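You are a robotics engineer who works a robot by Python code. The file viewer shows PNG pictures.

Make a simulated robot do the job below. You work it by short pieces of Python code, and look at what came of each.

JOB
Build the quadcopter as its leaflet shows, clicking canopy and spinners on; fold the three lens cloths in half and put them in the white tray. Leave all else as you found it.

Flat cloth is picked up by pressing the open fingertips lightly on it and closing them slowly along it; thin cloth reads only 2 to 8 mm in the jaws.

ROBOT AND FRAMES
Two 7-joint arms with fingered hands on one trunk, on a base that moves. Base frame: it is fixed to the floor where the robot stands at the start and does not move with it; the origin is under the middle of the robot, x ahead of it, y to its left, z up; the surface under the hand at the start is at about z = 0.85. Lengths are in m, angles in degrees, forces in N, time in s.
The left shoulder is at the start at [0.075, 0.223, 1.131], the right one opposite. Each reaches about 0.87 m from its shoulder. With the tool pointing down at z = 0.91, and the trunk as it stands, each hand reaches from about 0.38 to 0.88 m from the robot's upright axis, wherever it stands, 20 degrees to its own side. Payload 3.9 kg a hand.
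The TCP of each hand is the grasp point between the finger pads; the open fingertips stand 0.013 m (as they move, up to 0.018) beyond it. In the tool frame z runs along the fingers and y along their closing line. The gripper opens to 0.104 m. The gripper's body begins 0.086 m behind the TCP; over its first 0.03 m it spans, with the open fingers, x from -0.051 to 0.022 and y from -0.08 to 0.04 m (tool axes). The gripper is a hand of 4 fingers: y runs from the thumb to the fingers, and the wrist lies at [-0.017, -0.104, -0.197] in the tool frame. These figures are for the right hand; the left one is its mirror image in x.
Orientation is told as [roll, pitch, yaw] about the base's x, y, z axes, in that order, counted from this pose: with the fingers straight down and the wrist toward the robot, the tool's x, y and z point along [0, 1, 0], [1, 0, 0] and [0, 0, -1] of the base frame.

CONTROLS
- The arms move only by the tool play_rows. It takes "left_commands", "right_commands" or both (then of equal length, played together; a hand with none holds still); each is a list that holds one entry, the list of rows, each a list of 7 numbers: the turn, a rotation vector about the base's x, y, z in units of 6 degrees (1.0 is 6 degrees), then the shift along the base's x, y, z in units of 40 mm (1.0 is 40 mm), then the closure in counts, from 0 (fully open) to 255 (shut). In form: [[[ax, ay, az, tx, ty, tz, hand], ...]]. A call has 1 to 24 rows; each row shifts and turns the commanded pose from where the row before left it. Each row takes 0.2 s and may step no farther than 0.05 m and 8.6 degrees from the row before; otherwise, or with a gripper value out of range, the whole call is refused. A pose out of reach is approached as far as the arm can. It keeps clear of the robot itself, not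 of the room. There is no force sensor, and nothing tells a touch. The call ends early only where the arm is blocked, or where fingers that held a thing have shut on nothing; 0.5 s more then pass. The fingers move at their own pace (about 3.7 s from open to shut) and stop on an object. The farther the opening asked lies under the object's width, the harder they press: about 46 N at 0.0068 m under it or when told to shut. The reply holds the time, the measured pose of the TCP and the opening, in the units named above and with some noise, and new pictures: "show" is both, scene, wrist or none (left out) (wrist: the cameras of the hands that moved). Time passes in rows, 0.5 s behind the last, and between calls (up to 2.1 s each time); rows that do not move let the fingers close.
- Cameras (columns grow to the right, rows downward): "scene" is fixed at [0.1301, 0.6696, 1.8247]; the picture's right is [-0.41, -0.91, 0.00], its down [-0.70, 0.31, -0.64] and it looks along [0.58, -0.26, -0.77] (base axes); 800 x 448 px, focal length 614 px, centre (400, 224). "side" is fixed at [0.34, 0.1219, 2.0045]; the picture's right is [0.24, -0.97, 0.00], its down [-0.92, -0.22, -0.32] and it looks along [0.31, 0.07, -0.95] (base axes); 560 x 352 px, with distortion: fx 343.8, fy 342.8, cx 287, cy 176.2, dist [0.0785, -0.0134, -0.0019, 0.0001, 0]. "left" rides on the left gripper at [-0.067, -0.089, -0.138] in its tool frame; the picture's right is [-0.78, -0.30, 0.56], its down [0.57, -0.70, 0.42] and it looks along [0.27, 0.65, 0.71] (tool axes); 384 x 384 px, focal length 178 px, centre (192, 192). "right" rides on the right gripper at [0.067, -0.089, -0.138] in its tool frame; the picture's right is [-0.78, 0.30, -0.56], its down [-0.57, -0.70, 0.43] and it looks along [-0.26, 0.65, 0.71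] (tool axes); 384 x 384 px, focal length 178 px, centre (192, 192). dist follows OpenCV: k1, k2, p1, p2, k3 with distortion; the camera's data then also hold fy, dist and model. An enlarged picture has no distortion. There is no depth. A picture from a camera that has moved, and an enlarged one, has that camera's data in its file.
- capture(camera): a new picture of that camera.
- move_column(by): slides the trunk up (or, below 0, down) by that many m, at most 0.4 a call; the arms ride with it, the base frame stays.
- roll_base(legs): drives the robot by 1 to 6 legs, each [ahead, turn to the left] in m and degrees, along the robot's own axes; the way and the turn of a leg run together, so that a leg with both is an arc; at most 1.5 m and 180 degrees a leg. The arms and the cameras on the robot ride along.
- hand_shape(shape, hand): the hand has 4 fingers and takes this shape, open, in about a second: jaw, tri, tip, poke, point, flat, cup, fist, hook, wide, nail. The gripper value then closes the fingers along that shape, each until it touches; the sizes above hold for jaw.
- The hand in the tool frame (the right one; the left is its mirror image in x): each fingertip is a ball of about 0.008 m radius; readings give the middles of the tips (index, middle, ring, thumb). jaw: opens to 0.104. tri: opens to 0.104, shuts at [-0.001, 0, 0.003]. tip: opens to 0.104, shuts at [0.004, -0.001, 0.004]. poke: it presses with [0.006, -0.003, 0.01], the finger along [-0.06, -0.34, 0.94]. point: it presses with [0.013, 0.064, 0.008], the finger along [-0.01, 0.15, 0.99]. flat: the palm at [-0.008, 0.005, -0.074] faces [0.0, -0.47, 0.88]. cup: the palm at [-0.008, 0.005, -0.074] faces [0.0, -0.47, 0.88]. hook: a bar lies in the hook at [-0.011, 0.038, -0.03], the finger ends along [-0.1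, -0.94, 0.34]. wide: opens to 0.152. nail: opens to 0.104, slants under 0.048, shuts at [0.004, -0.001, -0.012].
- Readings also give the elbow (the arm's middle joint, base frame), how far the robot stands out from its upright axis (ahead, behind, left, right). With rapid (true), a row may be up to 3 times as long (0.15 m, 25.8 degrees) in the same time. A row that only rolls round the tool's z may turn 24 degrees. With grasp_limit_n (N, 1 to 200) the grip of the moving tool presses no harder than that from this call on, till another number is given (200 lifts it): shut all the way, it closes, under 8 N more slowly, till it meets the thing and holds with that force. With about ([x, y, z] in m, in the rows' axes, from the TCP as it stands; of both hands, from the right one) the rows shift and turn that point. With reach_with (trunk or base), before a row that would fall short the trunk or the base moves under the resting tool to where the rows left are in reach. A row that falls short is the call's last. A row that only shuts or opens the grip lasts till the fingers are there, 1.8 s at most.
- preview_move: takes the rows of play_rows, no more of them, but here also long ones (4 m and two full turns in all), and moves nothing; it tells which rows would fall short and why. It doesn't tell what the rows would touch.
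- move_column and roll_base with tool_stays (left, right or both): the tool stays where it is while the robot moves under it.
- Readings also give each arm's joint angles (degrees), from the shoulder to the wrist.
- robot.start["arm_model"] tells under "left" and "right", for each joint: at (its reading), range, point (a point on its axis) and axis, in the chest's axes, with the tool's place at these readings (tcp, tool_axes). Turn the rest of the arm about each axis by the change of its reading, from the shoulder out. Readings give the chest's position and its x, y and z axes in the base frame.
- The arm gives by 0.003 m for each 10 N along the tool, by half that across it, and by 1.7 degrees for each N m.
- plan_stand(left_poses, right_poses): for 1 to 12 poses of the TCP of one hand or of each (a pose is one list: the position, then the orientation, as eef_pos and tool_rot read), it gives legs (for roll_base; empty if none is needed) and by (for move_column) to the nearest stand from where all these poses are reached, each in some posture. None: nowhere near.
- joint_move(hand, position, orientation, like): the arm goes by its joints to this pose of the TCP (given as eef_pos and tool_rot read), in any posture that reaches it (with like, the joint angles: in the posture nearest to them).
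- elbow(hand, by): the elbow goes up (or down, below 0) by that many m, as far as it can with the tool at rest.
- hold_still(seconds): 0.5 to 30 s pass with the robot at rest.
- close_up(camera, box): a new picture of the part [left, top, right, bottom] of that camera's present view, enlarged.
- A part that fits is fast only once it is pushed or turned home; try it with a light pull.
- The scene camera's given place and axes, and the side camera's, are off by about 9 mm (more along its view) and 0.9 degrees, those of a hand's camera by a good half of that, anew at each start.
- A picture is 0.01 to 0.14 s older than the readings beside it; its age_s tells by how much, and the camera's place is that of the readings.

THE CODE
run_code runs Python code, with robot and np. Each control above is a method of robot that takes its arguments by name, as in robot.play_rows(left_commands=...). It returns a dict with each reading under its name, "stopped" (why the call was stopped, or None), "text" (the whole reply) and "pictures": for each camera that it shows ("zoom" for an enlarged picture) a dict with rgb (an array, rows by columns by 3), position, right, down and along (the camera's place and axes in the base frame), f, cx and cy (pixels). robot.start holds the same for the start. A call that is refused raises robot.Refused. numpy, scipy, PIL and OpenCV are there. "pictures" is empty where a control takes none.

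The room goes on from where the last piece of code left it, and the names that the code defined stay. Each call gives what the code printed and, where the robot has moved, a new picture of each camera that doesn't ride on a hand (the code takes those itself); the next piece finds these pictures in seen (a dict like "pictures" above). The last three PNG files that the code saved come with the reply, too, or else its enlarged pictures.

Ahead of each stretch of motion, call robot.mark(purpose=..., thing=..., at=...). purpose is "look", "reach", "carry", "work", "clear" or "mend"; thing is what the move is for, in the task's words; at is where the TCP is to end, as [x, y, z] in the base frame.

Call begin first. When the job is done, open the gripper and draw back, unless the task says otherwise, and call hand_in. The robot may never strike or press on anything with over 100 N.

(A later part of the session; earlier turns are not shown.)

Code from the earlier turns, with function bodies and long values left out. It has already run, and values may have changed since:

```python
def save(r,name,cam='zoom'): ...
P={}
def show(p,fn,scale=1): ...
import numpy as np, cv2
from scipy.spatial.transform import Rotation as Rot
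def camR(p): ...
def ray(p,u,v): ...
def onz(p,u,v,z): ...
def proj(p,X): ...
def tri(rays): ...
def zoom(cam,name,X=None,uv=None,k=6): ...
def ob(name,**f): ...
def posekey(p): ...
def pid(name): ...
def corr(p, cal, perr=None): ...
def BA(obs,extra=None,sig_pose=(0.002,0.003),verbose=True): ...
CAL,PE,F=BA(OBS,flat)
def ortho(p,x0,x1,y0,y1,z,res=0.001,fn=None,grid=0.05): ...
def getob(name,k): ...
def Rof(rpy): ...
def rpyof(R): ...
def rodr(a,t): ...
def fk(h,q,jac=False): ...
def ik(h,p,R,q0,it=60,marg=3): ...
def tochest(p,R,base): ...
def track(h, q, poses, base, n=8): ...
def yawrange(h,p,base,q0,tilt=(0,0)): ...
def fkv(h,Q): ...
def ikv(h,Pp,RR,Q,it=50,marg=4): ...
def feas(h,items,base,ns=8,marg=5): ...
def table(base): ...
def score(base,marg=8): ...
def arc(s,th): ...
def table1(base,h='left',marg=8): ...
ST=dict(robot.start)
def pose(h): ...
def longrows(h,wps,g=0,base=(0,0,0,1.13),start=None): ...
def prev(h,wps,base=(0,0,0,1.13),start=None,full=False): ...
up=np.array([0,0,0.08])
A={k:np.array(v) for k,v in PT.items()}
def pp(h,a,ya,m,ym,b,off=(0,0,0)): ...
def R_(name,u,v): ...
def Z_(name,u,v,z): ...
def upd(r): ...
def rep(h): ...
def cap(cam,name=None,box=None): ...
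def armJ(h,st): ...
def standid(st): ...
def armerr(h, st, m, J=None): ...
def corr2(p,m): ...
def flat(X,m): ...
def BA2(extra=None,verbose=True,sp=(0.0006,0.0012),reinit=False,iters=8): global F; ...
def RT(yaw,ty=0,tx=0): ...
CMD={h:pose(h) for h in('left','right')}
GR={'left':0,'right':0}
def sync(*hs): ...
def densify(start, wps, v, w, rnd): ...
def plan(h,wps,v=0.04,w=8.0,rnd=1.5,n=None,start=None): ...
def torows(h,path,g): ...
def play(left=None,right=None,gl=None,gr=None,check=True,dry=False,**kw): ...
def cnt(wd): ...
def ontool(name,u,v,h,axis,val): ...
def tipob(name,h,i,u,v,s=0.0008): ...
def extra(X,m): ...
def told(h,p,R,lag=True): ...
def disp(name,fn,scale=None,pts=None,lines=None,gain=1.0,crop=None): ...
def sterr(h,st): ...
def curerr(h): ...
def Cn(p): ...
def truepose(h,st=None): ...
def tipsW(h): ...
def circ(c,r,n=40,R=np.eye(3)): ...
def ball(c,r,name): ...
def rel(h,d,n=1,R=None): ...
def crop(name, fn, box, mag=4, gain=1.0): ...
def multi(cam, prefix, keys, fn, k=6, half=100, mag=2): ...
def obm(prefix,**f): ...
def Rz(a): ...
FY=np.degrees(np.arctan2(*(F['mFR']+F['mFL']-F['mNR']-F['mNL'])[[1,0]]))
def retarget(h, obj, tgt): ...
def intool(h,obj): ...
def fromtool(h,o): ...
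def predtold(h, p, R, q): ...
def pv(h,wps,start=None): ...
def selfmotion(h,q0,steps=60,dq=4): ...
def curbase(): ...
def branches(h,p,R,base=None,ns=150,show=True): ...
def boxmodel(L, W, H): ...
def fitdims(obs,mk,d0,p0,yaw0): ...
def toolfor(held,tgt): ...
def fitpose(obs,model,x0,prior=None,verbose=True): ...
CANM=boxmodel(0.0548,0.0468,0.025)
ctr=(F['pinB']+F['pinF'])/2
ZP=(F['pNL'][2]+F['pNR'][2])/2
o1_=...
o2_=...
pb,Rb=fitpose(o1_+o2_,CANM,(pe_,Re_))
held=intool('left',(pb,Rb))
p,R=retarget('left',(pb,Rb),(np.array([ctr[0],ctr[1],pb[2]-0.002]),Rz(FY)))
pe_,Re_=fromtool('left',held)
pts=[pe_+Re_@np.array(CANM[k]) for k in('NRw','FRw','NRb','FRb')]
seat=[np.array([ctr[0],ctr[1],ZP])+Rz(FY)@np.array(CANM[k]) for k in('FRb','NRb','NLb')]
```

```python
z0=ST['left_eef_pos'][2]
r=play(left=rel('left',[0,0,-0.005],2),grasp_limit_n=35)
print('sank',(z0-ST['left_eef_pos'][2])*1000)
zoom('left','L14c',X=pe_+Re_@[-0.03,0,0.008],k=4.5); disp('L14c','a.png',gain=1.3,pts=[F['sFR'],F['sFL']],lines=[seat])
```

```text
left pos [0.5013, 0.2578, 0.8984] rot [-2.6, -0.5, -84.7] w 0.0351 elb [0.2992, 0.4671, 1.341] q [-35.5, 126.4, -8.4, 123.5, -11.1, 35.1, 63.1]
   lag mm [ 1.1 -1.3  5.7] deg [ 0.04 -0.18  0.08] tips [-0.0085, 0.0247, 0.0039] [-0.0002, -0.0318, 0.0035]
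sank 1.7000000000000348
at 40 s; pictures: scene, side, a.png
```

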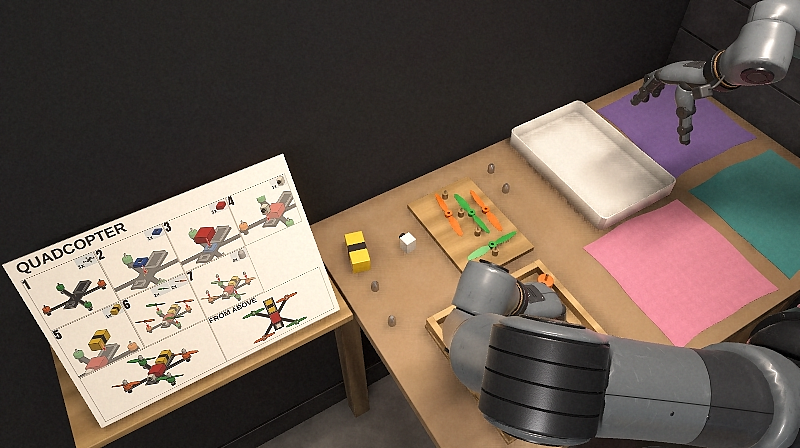

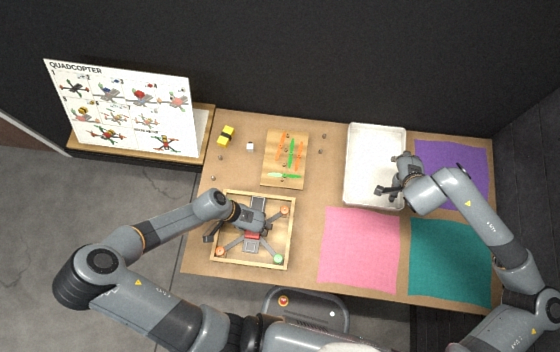

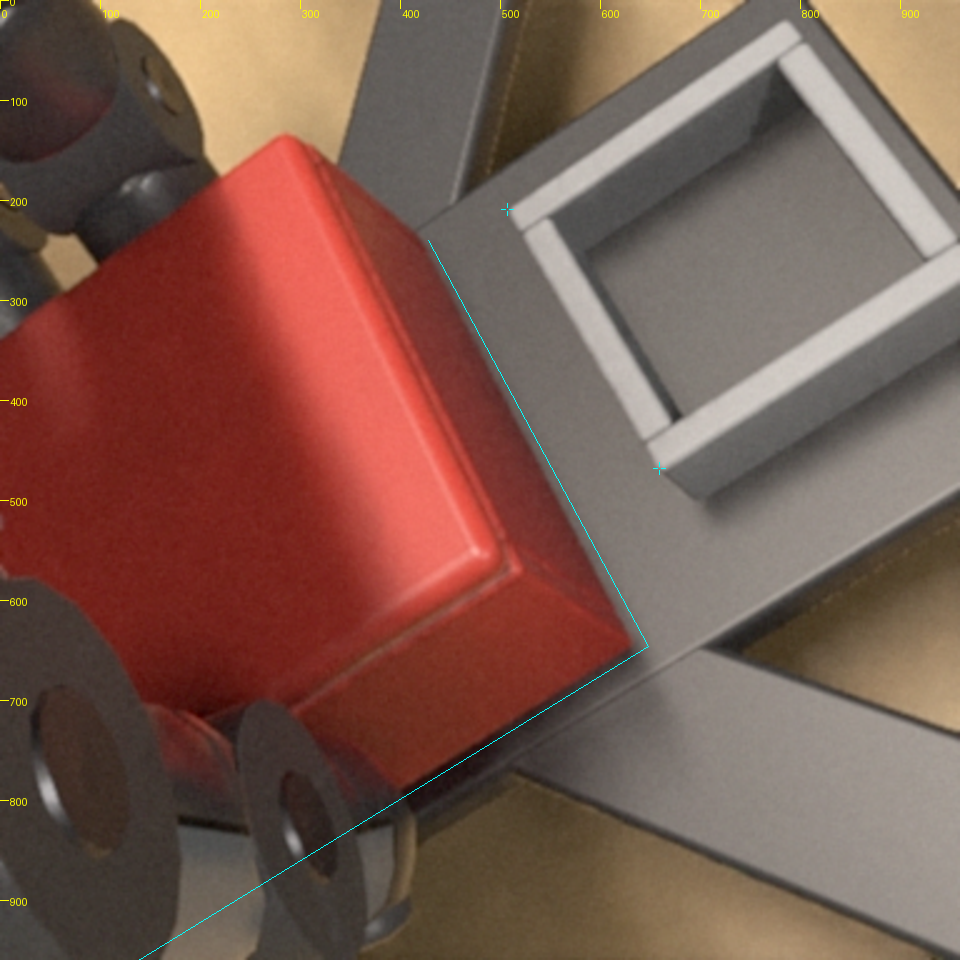

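```python
ob('L14c',sFR=(507,211),sFL=(661,469),sNR=(788,18))
BA2(extra,sp=(0.001,0.002),verbose=False)
zoom('side','sd14',X=pe_,k=6); P['sd14']['scale']=2; crop('sd14','b.png',(385,380,615,510),5,gain=1.3)
o1_=[('L14c','NRw',522,572),('L14c','FRw',316,146),('L14c','NRb',634,642),('L14c','FRb',423,236),('L14c',('NRb','NLb'),400,788),('L14c',('FRs','FLs'),40,311),('L14c',('FRs','FLs'),250,156),('L14c',('NRw','NLw'),298,710)]
pb,Rb=fitpose(o1_,CANM,(pe_,Re_)); print(ZP, F['pNL'],F['pNR'],F['sFL'])
zoom('left','L14d',X=pe_+Re_@[-0.027,0.023,0.0],k=6); disp('L14d','a.png',gain=2.0)
```

```text
pos [0.5054 0.2642 0.8804] rpy [0.24 0.47 5.8 ] sd mm [0.17 0.29 0.43] deg [0.26 0.32 0.18] res mm [ 0.03 -0.09 -0.37 -0.6   0.01  0.25  0.    0.02 -0.18  0.15  0.51  0.04]
0.8800787603211353 [0.4327 0.2827 0.8804] [0.4385 0.2319 0.8799] [0.4661 0.2756 0.8889]
at 40 s; pictures: b.png, a.png
```

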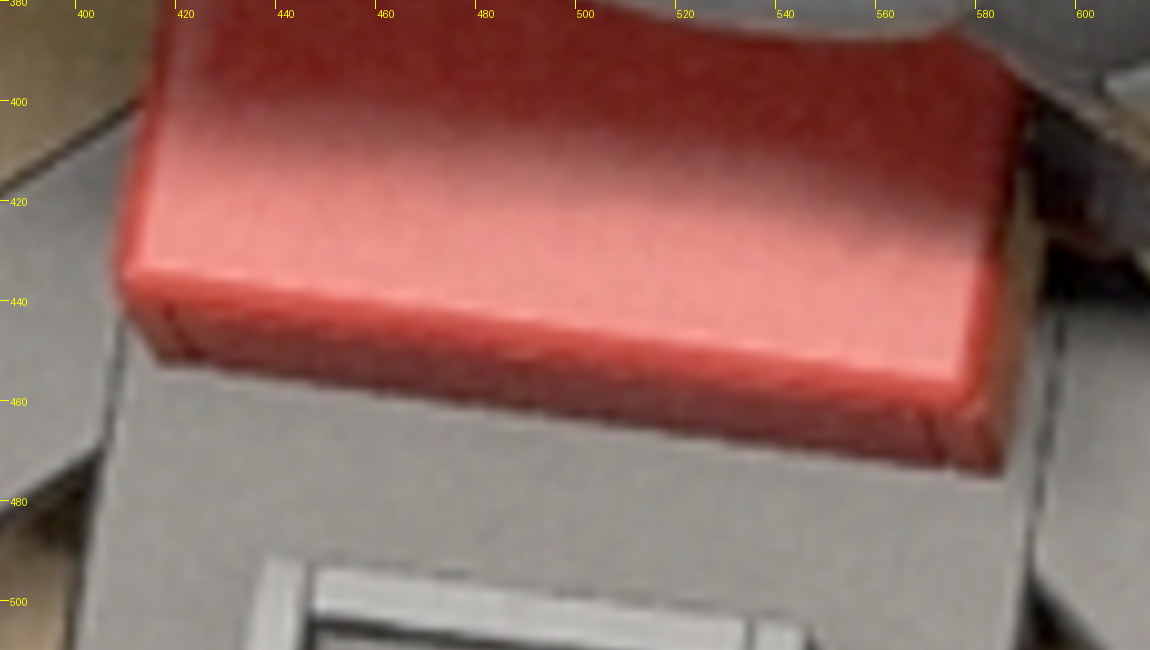

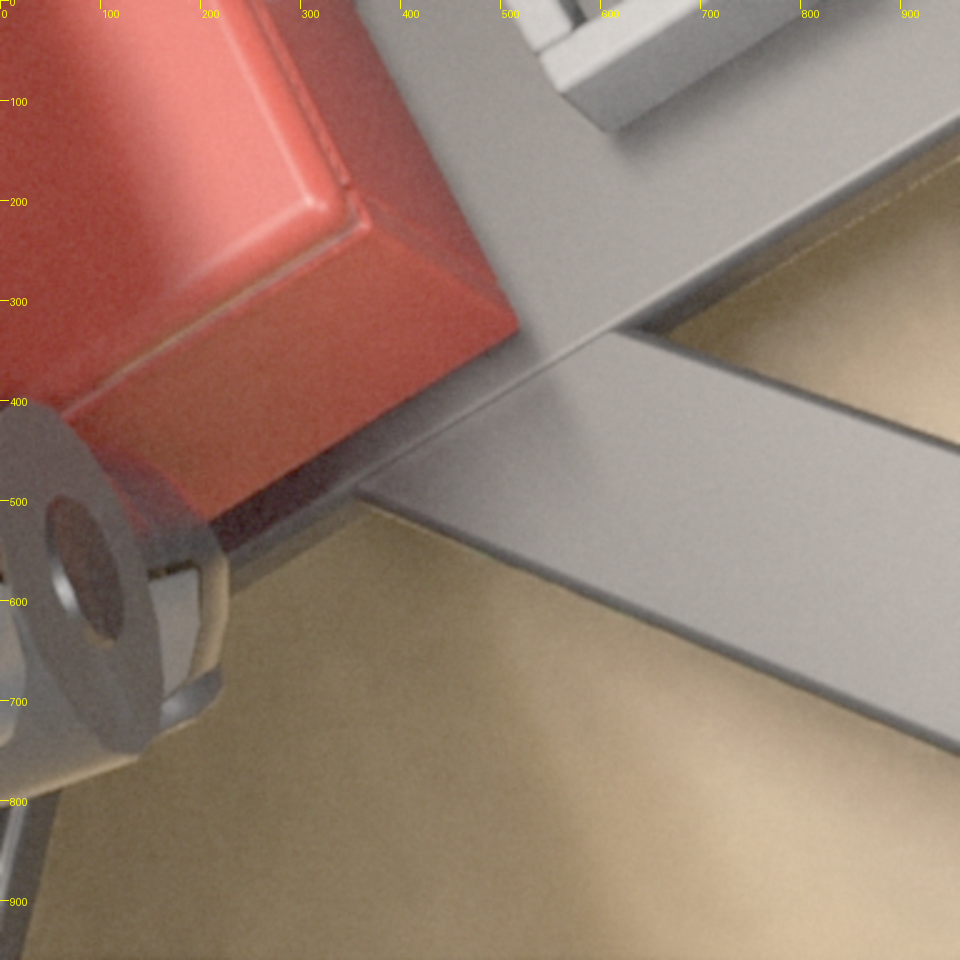

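```python
z0=ST['left_eef_pos'][2]
r=play(left=rel('left',[-0.0005,0.0022,-0.0085],3),grasp_limit_n=45)
print('sank',(z0-ST['left_eef_pos'][2])*1000)
zoom('left','L15c',X=pe_+Re_@[-0.03,0,0.008],k=4.5); disp('L15c','a.png',gain=1.3,pts=[F['sFR'],F['sFL']],lines=[seat])
```

```text
left pos [0.5006, 0.2572, 0.8967] rot [-2.4, -0.5, -84.7] w 0.034 elb [0.3011, 0.4671, 1.339] q [-37.6, 126.4, -6.7, 123.0, -10.7, 34.9, 62.6]
   lag mm [ 0.9 -4.1 12.5] deg [ 0.06 -0.38  0.08] tips [-0.0087, 0.0238, 0.0032] [-0.0003, -0.0319, 0.0022]
sank 1.6999999999999238
at 41 s; pictures: scene, side, a.png
```

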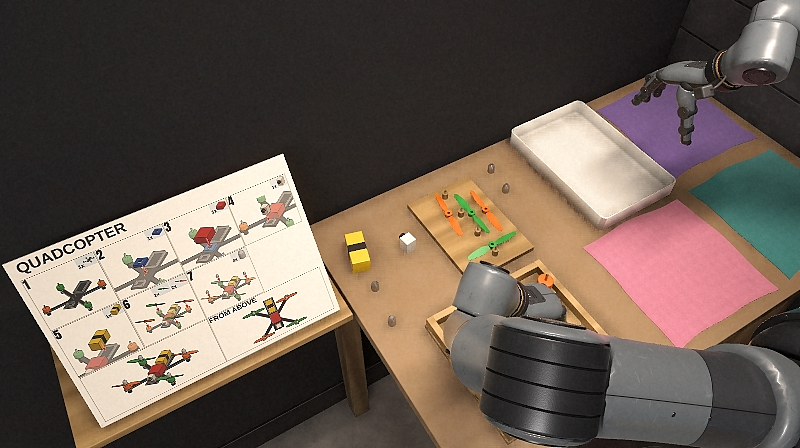

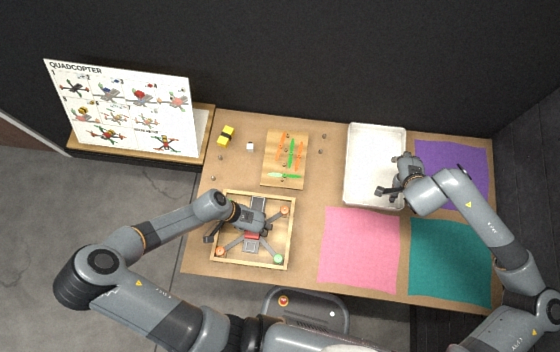

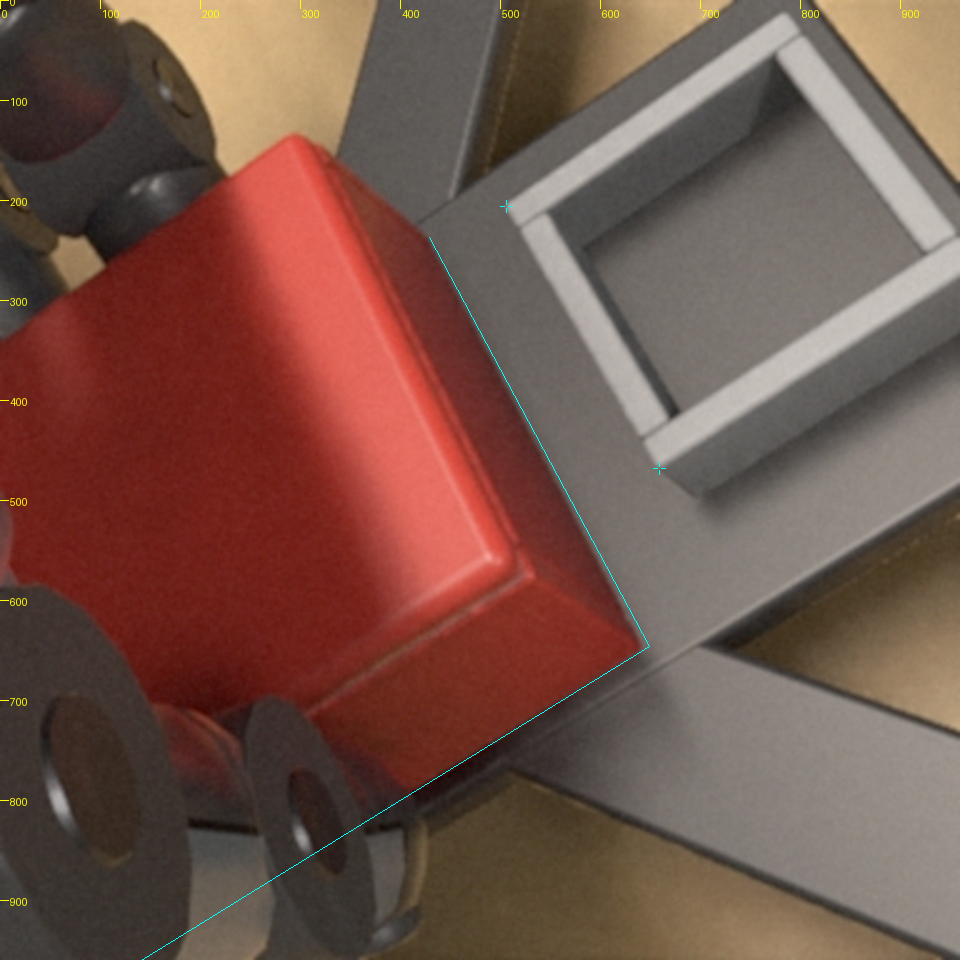

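```python
p,R=CMD['left']; pn=np.array([0.5011-0.0009,0.2583,0.8990+0.0005])
r=play(left=[(p+(pn-p)*s,R) for s in(0.4,0.8,1.0)]+[(pn+[0,0,0.003],R)],grasp_limit_n=20)
zoom('left','L16c',X=pe_+Re_@[-0.03,0,0.008],k=4.5); disp('L16c','a.png',gain=1.3,pts=[F['sFR'],F['sFL']],lines=[seat])
```

```text
left pos [0.5011, 0.2586, 0.9015] rot [-2.8, -0.6, -84.7] w 0.0354 elb [0.295, 0.467, 1.3422] q [-31.8, 126.1, -11.6, 124.3, -11.9, 35.6, 63.9]
   lag mm [ 0.9  0.3 -1. ] deg [-0.07  0.01  0.08] tips [-0.0092, 0.0244, 0.004] [0.0001, -0.032, 0.0031]
at 42 s; pictures: scene, side, a.png
```

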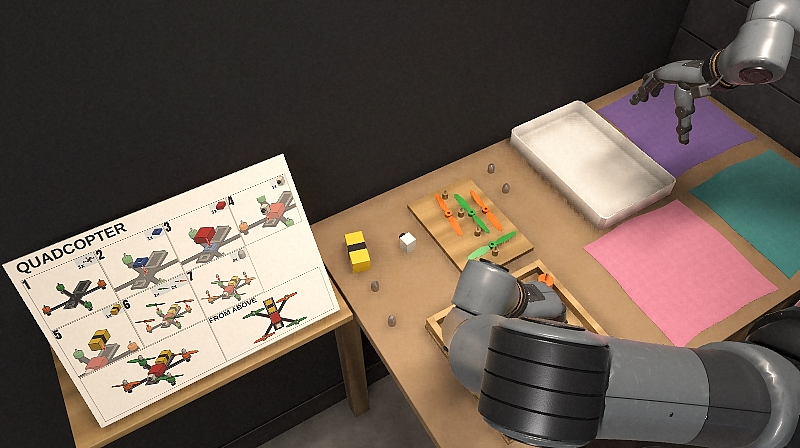

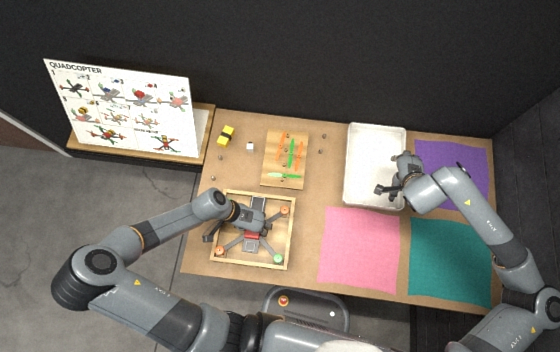

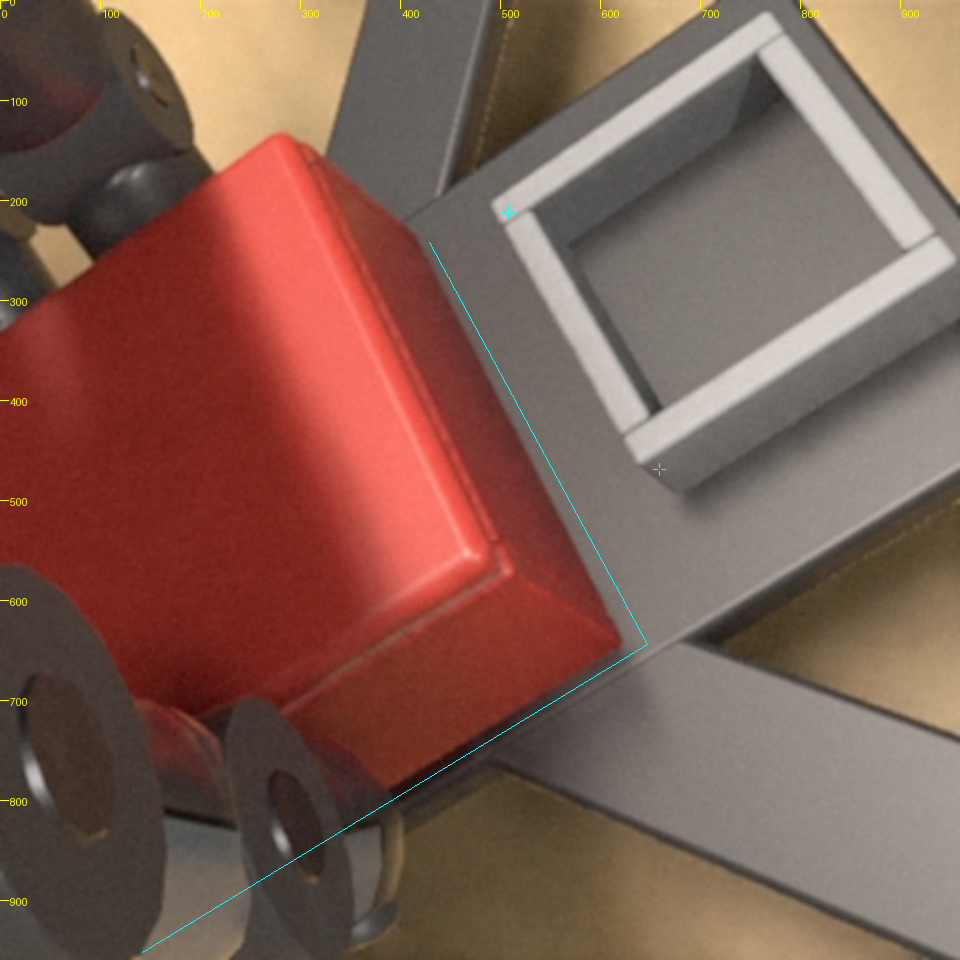

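```python
r=play(left=rel('left',[0,0,-0.0035],1))
robot.mark(purpose='clear',thing='canopy',at=[0.53,0.28,1.0])
r=play(left=rel('left',[0,0,0],1),gl=cnt(0.062))
p0,Rr=CMD['left']
r=play(left=plan('left',[(p0+[0,0,0.035],Rr),([0.53,0.28,0.995],RT(-75))],v=0.03,w=8,rnd=1.2))
def toW(p,base=None):
    base=base or curbase(); return p@Rz(base[2]).T+[base[0],base[1],base[3]]
def wallclear(X): X=np.atleast_2d(X); return np.minimum((0.992-0.109*X[:,1]-X[:,0]),(X[:,1]+0.583-0.109*X[:,0]))*0.994
def handpts(h,p,R):
    s=1 if h=='right' else -1
    L=np.array([[0,0,0.012],[s*.025,.075,0],[-s*.051,.075,-0.02],[0,-.07,0],[s*.079,-.117,-.15],[s*.079,-.085,-.13]])
    return p+L@R.T
def jsim(h,q0,q1,n=12):
    b=curbase()
    for s in np.linspace(0,1,n+1):
        q=np.array(q0)+s*(np.array(q1)-q0); p,R,pts=fk(h,q); p=toW(p); R=Rz(b[2])@R; pts=toW(pts); H=handpts(h,p,R)
        print('%.2f'%s,p.round(3),rpyof(R).round(0),'minz %.3f wall %.3f'%(H[:,2].min(),min(wallclear(H).min(),wallclear(pts[3:]).min()-0.065)),'elb',pts[3].round(2),'wr',pts[5].round(2))
def ikw(h,p,R,like):
    pc,Rc=tochest(p,R,curbase()); return ik(h,pc,Rc,like,it=200)
q1,ok=ikw('left',[0.785,0.358,0.97],RT(112),[88,54,-112,66,-101,79,-38]); print(q1,ok)
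jsim('left',ST['left_joint angles'],q1)
```

```text
left pos [0.5008, 0.2583, 0.899] rot [-2.7, -0.6, -84.7] w 0.0359 elb [0.2959, 0.468, 1.341] q [-33.8, 126.1, -10.0, 124.0, -11.7, 35.2, 63.5]
   lag mm [0.6 0.  0. ] deg [-0.06 -0.09  0.08] tips [-0.0092, 0.0244, 0.004] [0.0009, -0.0334, 0.0025]
left pos [0.5013, 0.2584, 0.8985] rot [-2.7, -0.5, -84.7] w 0.0629 elb [0.297, 0.4671, 1.3409] q [-33.9, 126.2, -9.9, 123.9, -11.7, 35.2, 63.5]
   lag mm [ 1.1  0.1 -0.5] deg [ 0.03 -0.08  0.08] tips [-0.0098, 0.0391, 0.0038] [0.0001, -0.0396, 0.0026]
left pos [0.5308, 0.2797, 0.9944] rot [0.2, 0.0, -75.2] w 0.0632 elb [0.2461, 0.4361, 1.399] q [6.0, 136.2, -39.8, 129.7, -4.5, 40.9, 69.7]
   lag mm [ 0.8 -0.3 -0.6] deg [ 0.05 -0.19 -0.2 ] tips [-0.0098, 0.0391, 0.0038] [0.0001, -0.0396, 0.0026]
[  94.6991   54.3963 -109.3587   57.0143  -90.0417   96.4579  -51.5496] True
0.00 [0.531 0.28  0.995] [  0.   0. -75.] minz 0.983 wall 0.358 elb [0.25 0.44 1.4 ] wr [0.52 0.38 1.19]
0.08 [0.554 0.305 0.997] [ 10.  -1. -86.] minz 0.985 wall 0.343 elb [0.24 0.46 1.37] wr [0.53 0.41 1.19]
0.17 [0.574 0.325 0.991] [ 18.   1. -98.] minz 0.980 wall 0.328 elb [0.24 0.48 1.34] wr [0.54 0.43 1.19]
0.25 [0.592 0.338 0.979] [  24.    4. -110.] minz 0.963 wall 0.311 elb [0.25 0.49 1.31] wr [0.56 0.44 1.17]
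0.33 [0.61  0.345 0.961] [  28.    9. -122.] minz 0.938 wall 0.292 elb [0.27 0.5  1.28] wr [0.58 0.45 1.16]
0.42 [0.628 0.345 0.942] [  30.   15. -136.] minz 0.910 wall 0.267 elb [0.29 0.5  1.26] wr [0.61 0.44 1.14]
0.50 [0.646 0.34  0.922] [  30.   20. -151.] minz 0.885 wall 0.240 elb [0.32 0.5  1.24] wr [0.64 0.43 1.13]
0.58 [0.664 0.335 0.905] [  27.   24. -167.] minz 0.864 wall 0.211 elb [0.36 0.49 1.23] wr [0.67 0.41 1.11]
0.67 [0.683 0.331 0.893] [ 21.  26. 175.] minz 0.853 wall 0.183 elb [0.39 0.47 1.23] wr [0.7  0.38 1.11]
0.75 [0.704 0.331 0.891] [ 14.  24. 156.] minz 0.854 wall 0.146 elb [0.42 0.45 1.23] wr [0.73 0.35 1.11]
0.83 [0.728 0.336 0.9  ] [  8.  19. 139.] minz 0.872 wall 0.110 elb [0.46 0.43 1.24] wr [0.76 0.32 1.12]
0.92 [0.755 0.346 0.925] [  3.  11. 124.] minz 0.910 wall 0.081 elb [0.48 0.39 1.26] wr [0.79 0.29 1.14]
1.00 [0.785 0.358 0.97 ] [ -0.   0. 112.] minz 0.958 wall 0.059 elb [0.5  0.36 1.28] wr [0.81 0.25 1.17]
at 45 s; pictures: scene, side
```

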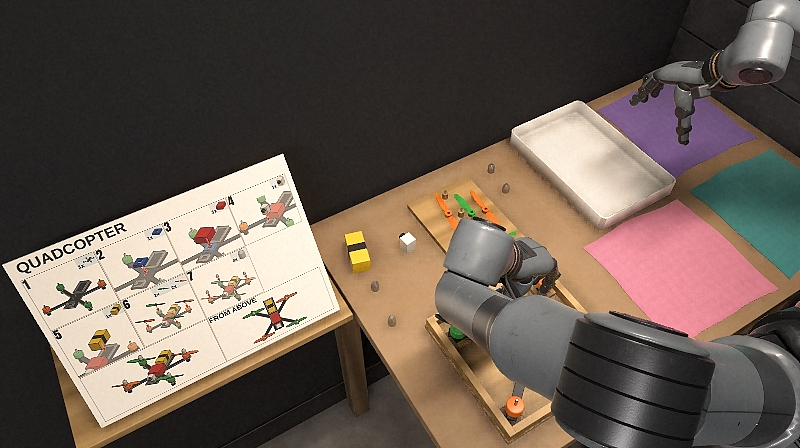

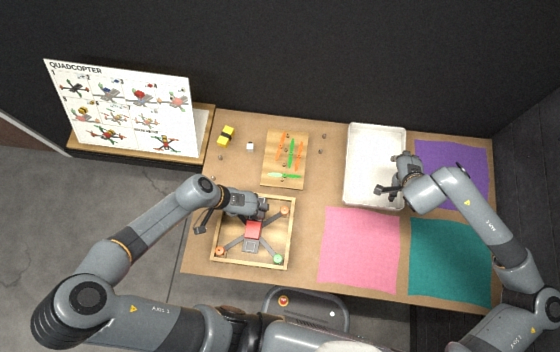

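```python
cam=(F['camFL']+F['camNR'])/2; sock=np.mean([F[k] for k in('sFL','sFR','sNL','sNR')],0); print(cam,sock,np.degrees(np.arctan2(*(F['camFL']+F['camFR']-F['camNL']-F['camNR'])[[1,0]])))
A['cam']=np.array([cam[0],cam[1],0.873]); A['sock']=np.array([sock[0],sock[1],0.903])
def line(p0,y0,p1,y1,n,z=None):
    return [(np.array(p0)+(np.array(p1)-p0)*s,RT(y0+(y1-y0)*s)) for s in np.linspace(0,1,n+1)[1:]]
p0=CMD['left'][0]
for y1,y2 in[(112,-76),(-248,-76),(-68,103.6),(-68,-256.4)]:
    w=line(p0,-75,A['cam']+up,y1,5)+[(A['cam'],RT(y1))]
    print(y1,y2,'go:',pv('left',w))
    w+=[(A['cam']+up,RT(y1))]+line(A['cam']+up,y1,A['sock']+up*.7,y2,5)+[(A['sock'],RT(y2))]
    print('     all:',pv('left',w))
```

```text
[0.7913 0.3583 0.8798] [0.453  0.2592 0.889 ] 14.645175322204532
112 -76 go: left hand would fall short: row 4, 5, 6 (row 4: joint 1, 2 at its end (1 is at the shoulder); short by 0.011 m and 7.0 degrees; another posture of the arm reaches the last pose; with reach_with the robot looks for a place from which the rows are in reach)
     all: left hand would fall short: row 4, 5, 6, 7, 8, 11, 12, 13 (row 4: joint 1, 2 at its end (1 is at the shoulder); short by 0.011 m and 7.0 degrees; another posture of the arm reaches the last pose; with reach_with the robot looks for a place from which the rows 
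-248 -76 go: every row is in reach
     all: every row is in reach
-68 103.6 go: every row is in reach
     all: left hand would fall short: row 9, 10, 11, 12, 13 (row 9: joint 3, 7 at its end (1 is at the shoulder); short by 0.036 m and 18.0 degrees; another posture of the arm reaches the last pose; with reach_with the robot looks for a place from which the rows are in 
-68 -256.4 go: every row is in reach
     all: every row is in reach
at 45 s; pictures: scene, side
```

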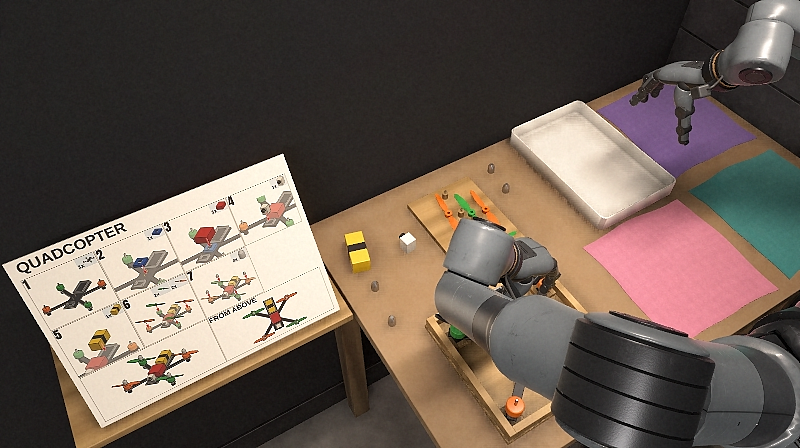

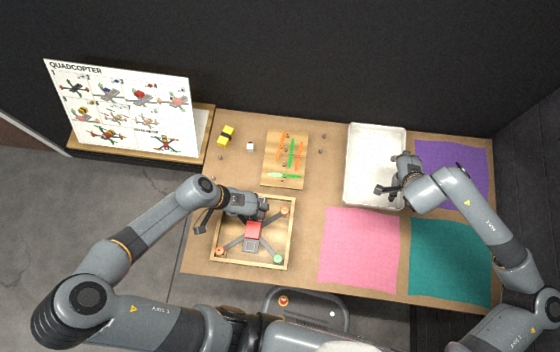

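```python
for n,y,t in[('cam',-68,0),('sock',103.6,0),('sock',103.6,-8),('sock',103.6,8),('tray',96.6,0)]:
    print(n,y,t); branches('left',A[n],RT(y,t))
A['bat']=np.array([.816,.452,.872]); A['tray']=np.array([.578,.273,.902])
w=line(p0,-75,A['cam']+up,-68,2)+[(A['cam'],RT(-68)),(A['cam']+up,RT(-68))]+line(A['cam']+up,-68,A['sock']+up*.7,-256.4,5)+[(A['sock'],RT(-256.4)),(A['sock']+up*.7,RT(-256.4))]
w+=line(A['sock']+up*.7,-256.4,A['bat']+up,-277,2)+[(A['bat'],RT(-277)),(A['bat']+up,RT(-277))]+line(A['bat']+up,-277,A['tray']+up*.7,-263.4,2)+[(A['tray'],RT(-263.4))]
print(len(w),pv('left',w))
def mysim(h,wps,q):
    for p,R in wps:
        pc,Rc=tochest(p,R,curbase()); p0,Rr,_=fk(h,q); rv=Rot.from_matrix(Rc@Rr.T).as_rotvec(); allok=True
        for s in np.linspace(0,1,13)[1:]: q,ok=ik(h,p0+s*(pc-p0),Rot.from_rotvec(s*rv).as_matrix()@Rr,q,marg=1); allok&=ok
        pts=toW(fk(h,q)[2]); print(np.round(p,3),rpyof(R).round(0),q.round(0),allok,'elb',pts[3].round(2),'wall %.3f'%min(wallclear(handpts(h,p,R)).min(),wallclear(pts[3:]).min()-0.065))
    return q
mysim('left',w,ST['left_joint angles']);
```

```text
cam -68 0
   n 104 best [ 50.  64. -51.  68. 114. -65. -67.] marg 50 elb [0.42 0.44 1.15] ends [0.47 0.41 1.25] [0.54 0.25 1.22]
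   n 1 best [  96.   51. -145.   52. -163.  -57. -103.] marg 1 elb [0.5  0.36 1.27] ends [0.5  0.36 1.27] [0.5  0.36 1.27]
   n 74 best [ 66.  67. -97.  52. -24.  59.  82.] marg 50 elb [0.44 0.44 1.19] ends [0.48 0.4  1.25] [0.46 0.3  1.03]
   n 28 best [ 85.   9. 127.  68. 117.  94.  45.] marg 20 elb [0.54 0.21 1.17] ends [0.54 0.24 1.22] [0.5  0.24 1.06]
sock 103.6 0
   n 32 best [ 114.   65. -136.  134.  -92.   79.    3.] marg 10 elb [0.45 0.39 1.35] ends [0.46 0.34 1.39] [0.39 0.48 1.19]
sock 103.6 -8
   n 5 best [ -31.  -16.  -31.  136.  -68. -111.   92.] marg 4 elb [0.13 0.12 0.95] ends [0.13 0.14 0.94] [0.12 0.1  0.96]
   n 33 best [ 119.   57. -140.  138.  -95.   74.   15.] marg 6 elb [0.47 0.35 1.37] ends [0.47 0.31 1.4 ] [0.39 0.47 1.19]
sock 103.6 8
   n 31 best [ 109.   70. -131.  130.  -89.   84.   -8.] marg 14 elb [0.44 0.41 1.33] ends [0.46 0.35 1.38] [0.39 0.48 1.19]
tray 96.6 0
   n 2 best [   3.  -21.   -4.  113.  -64. -112.   75.] marg 2 elb [0.28 0.11 0.93] ends [0.28 0.11 0.93] [0.28 0.13 0.93]
   n 34 best [ 100.   70. -118.  115.  -99.   88.  -21.] marg 27 elb [0.45 0.41 1.31] ends [0.47 0.33 1.38] [0.41 0.46 1.17]
   n 1 best [   1.  -20.    3.  133.  114.  113. -125.] marg 2 elb [0.27 0.12 0.93] ends [0.27 0.12 0.93] [0.27 0.12 0.93]
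   n 3 best [  54.   75.  -74.  136.   65. -113.  171.] marg 1 elb [0.4  0.47 1.18] ends [0.4  0.47 1.19] [0.4  0.47 1.17]
18 every row is in reach
[0.661 0.319 0.974] [  0.   0. -72.] [-48. 137.  10.  97.   6.  47.  70.] True elb [0.35 0.43 1.36] wall 0.228
[0.791 0.358 0.953] [  0.   0. -68.] [-65. 146.  21.  77.  17.  47.  67.] False elb [0.4  0.41 1.33] wall 0.091
[0.791 0.358 0.873] [  0.   0. -68.] [-65. 146.  17.  88.  29.  35.  53.] False elb [0.4  0.41 1.33] wall 0.091
[0.791 0.358 0.953] [  0.   0. -68.] [-65. 146.  21.  77.  17.  47.  67.] False elb [0.4  0.41 1.33] wall 0.091
[0.724 0.339 0.954] [   0.    0. -106.] [-65. 146.  24.  76.   1.  67.  47.] False elb [0.4  0.41 1.33] wall 0.169
[0.656 0.319 0.955] [   0.    0. -143.] [-65. 146.  31.  79. -21.  81.  28.] False elb [0.4  0.41 1.33] wall 0.179
[0.588 0.299 0.957] [  0.   0. 179.] [-65. 146.  40.  89. -44.  89.  12.] False elb [0.4  0.4  1.34] wall 0.218
[0.521 0.279 0.958] [  0.   0. 141.] [-58. 146.  42. 109. -63.  89.  -1.] True elb [0.4  0.4  1.35] wall 0.300
[0.453 0.259 0.959] [  0.   0. 104.] [-50. 143.  43. 134. -81.  87. -10.] True elb [0.37 0.4  1.37] wall 0.414
[0.453 0.259 0.903] [  0.   0. 104.] [-65. 146.  48. 130. -89.  83.  -5.] False elb [0.4  0.4  1.34] wall 0.414
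[0.453 0.259 0.959] [  0.   0. 104.] [-57. 139.  50. 133. -84.  91.  -9.] True elb [0.37 0.42 1.35] wall 0.414
[0.634 0.356 0.956] [ 0.  0. 93.] [-62. 143.  47.  99. -92.  82. -47.] True elb [0.39 0.41 1.34] wall 0.242
[0.816 0.452 0.952] [ 0.  0. 83.] [-65. 146.  39.  73. -86.  58. -77.] False elb [0.4  0.4  1.33] wall 0.069
[0.816 0.452 0.872] [ 0.  0. 83.] [-65. 146.  32.  79. -86.  48. -71.] False elb [0.4  0.41 1.33] wall 0.069
[0.816 0.452 0.952] [ 0.  0. 83.] [-65. 146.  39.  73. -86.  58. -77.] False elb [0.4  0.4  1.33] wall 0.069
[0.697 0.363 0.955] [ 0.  0. 90.] [-65. 146.  48.  89. -91.  77. -56.] False elb [0.4  0.4  1.34] wall 0.185
[0.578 0.273 0.958] [ 0.  0. 97.] [-65. 146.  56. 110. -88.  90. -30.] True elb [0.4  0.4  1.34] wall 0.302
[0.578 0.273 0.902] [ 0.  0. 97.] [-65. 146.  49. 112. -91.  80. -28.] False elb [0.4  0.4  1.34] wall 0.302
at 45 s; pictures: scene, side
```

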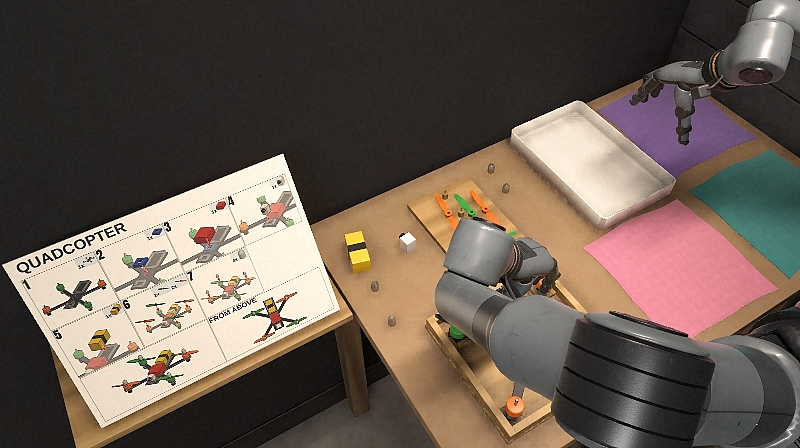

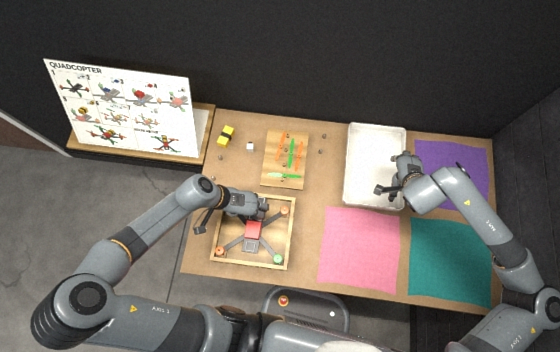

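```python
robot.mark(purpose='reach',thing='camera of the quadcopter',at=[0.791,0.358,0.874])
r=upd(robot.hand_shape(shape='tip',hand='left')); GR['left']=0
ZT=np.mean([F[k][2] for k in['camNLb','camNRb','fcNLb','fcNRb','batNRb']])
Rk=RT(14.6-90+7,5); mid=np.array([-0.004,-0.001,0.0035])
tk=np.array([cam[0],cam[1],ZT+0.020])-Rk@mid
p,R=predtold('left',tk,Rk,[66,67,-97,52,-24,59,82]); print(tk,p)
path=plan('left',[(p+[-0.02,-0.006,0.085],R),(p+[0,0,0.04],R)],v=0.035,w=8,rnd=1.5)
print(play(left=path+[(p,R)],gl=cnt(0.04),dry=True))
r=play(left=path,gl=cnt(0.04))
T=tipsW('left'); print(T)
zoom('left','L17',X=cam+[0,0,0.005],k=3); disp('L17','a.png',gain=1.2,pts=[F[k] for k in('camFL','camFR','camNL','camNR','camNLb','camNRb')])
```

```text
[0.795  0.3588 0.8742] [0.7907 0.3603 0.8761]
(12, 'every row is in reach\nleft fingertips at the last pose, as now bent (base frame): [[0.801, 0.305, 0.872], [0.797, 0.366, 0.922], [0.812, 0.377, 0.932], [0.769, 0.416, 0.874]]')
left pos [0.7914, 0.3599, 0.915] rot [4.2, -0.7, -68.2] w 0.0405 elb [0.412, 0.45, 1.1341] q [44.2, 64.2, -44.4, 54.6, -64.0, 69.2, 95.5]
   lag mm [ 0.7 -0.4 -1.1] deg [ 0.    0.08 -0.26] tips [-0.009, 0.0261, 0.0045] [0.0003, -0.0292, 0.0028]
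[[0.7964 0.33   0.9062]
 [0.8007 0.3645 0.9569]
 [0.8154 0.3736 0.9677]
 [0.7844 0.3848 0.9084]]
at 50 s; pictures: scene, side, a.png
```

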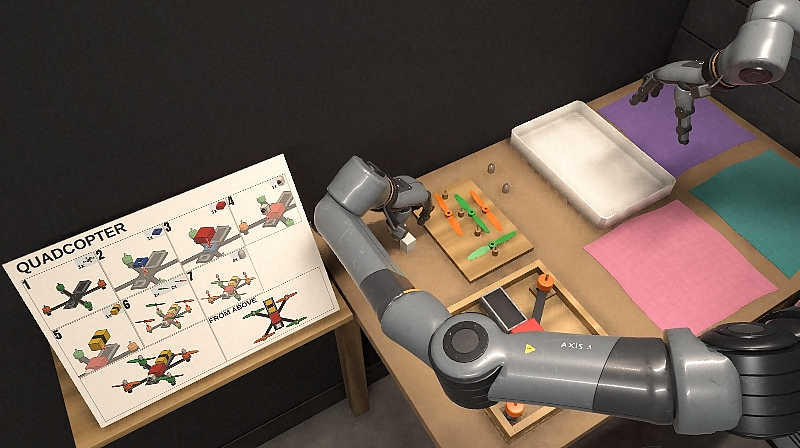

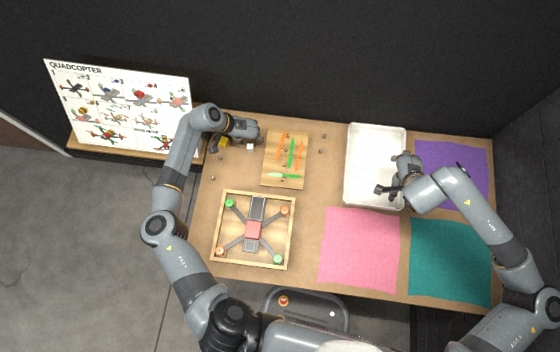

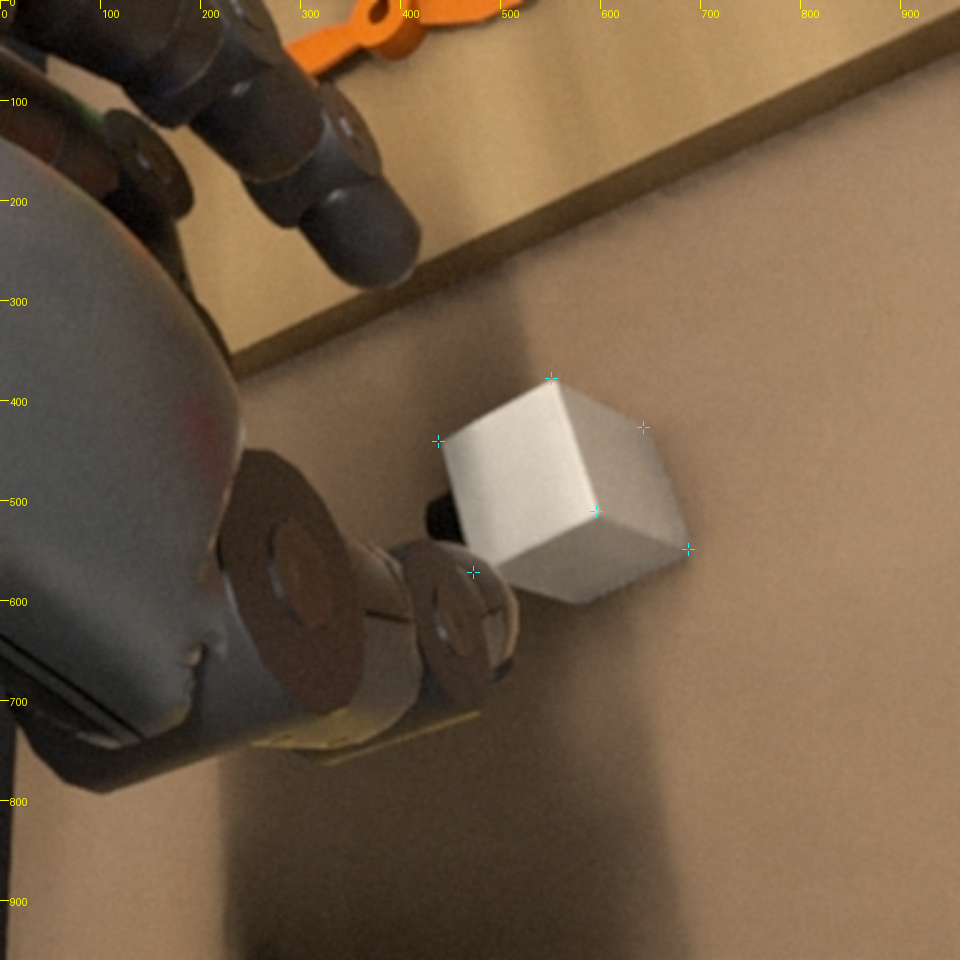

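```python
multi('side','sd17',['mNL','mFL','mNR','mFR','sNL','bFR'],'b.png',half=40,mag=5)
ob('L17',camFR=(439,442),camNR=(554,378),camNL=(597,513),camNRb=(645,429),camNLb=(690,550))
BA2(extra,sp=(0.001,0.002),verbose=False)
cam=(F['camFL']+F['camNR'])/2
tk=np.array([cam[0],cam[1],ZT+0.020])-Rk@mid
p,R=told('left',tk,Rk)
r=play(left=plan('left',[(p+[0,0,0.02],R),(p,R)],v=0.014,rnd=1.0),gl=cnt(0.036))
r=play(left=rel('left',[0,0,0],2),gl=255,grasp_limit_n=12)
zoom('left','L18',X=cam+[0,0,-0.012],k=4); disp('L18','a.png',gain=1.2,pts=[F[k] for k in('camFL','camFR','camNL','camNR','camNLb','camNRb')])
zoom('scene','sc18',X=cam,k=6); disp('sc18','c.png',gain=1.2,pts=[F[k] for k in('camFL','camFR','camNL','camNR','camNLb','camNRb')])
```

```text
left pos [0.7917, 0.3619, 0.8781] rot [4.6, -0.3, -68.1] w 0.0346 elb [0.4128, 0.4431, 1.1189] q [42.5, 61.4, -45.2, 51.5, -64.2, 66.8, 92.1]
   lag mm [ 1.   0.1 -1.1] deg [0.06 0.04 0.23] tips [-0.0094, 0.024, 0.0041] [-0.0001, -0.0261, 0.0031]
left pos [0.7913, 0.3622, 0.8784] rot [4.6, -0.3, -68.1] w 0.017 elb [0.4131, 0.4442, 1.119] q [42.5, 61.6, -45.2, 51.8, -64.2, 66.7, 92.2]
   lag mm [ 0.6  0.4 -0.8] deg [0.06 0.04 0.23] tips [-0.0071, 0.0151, 0.0035] [0.0019, -0.0166, 0.0012]
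at 53 s; pictures: scene, side, b.png, a.png, c.png
```

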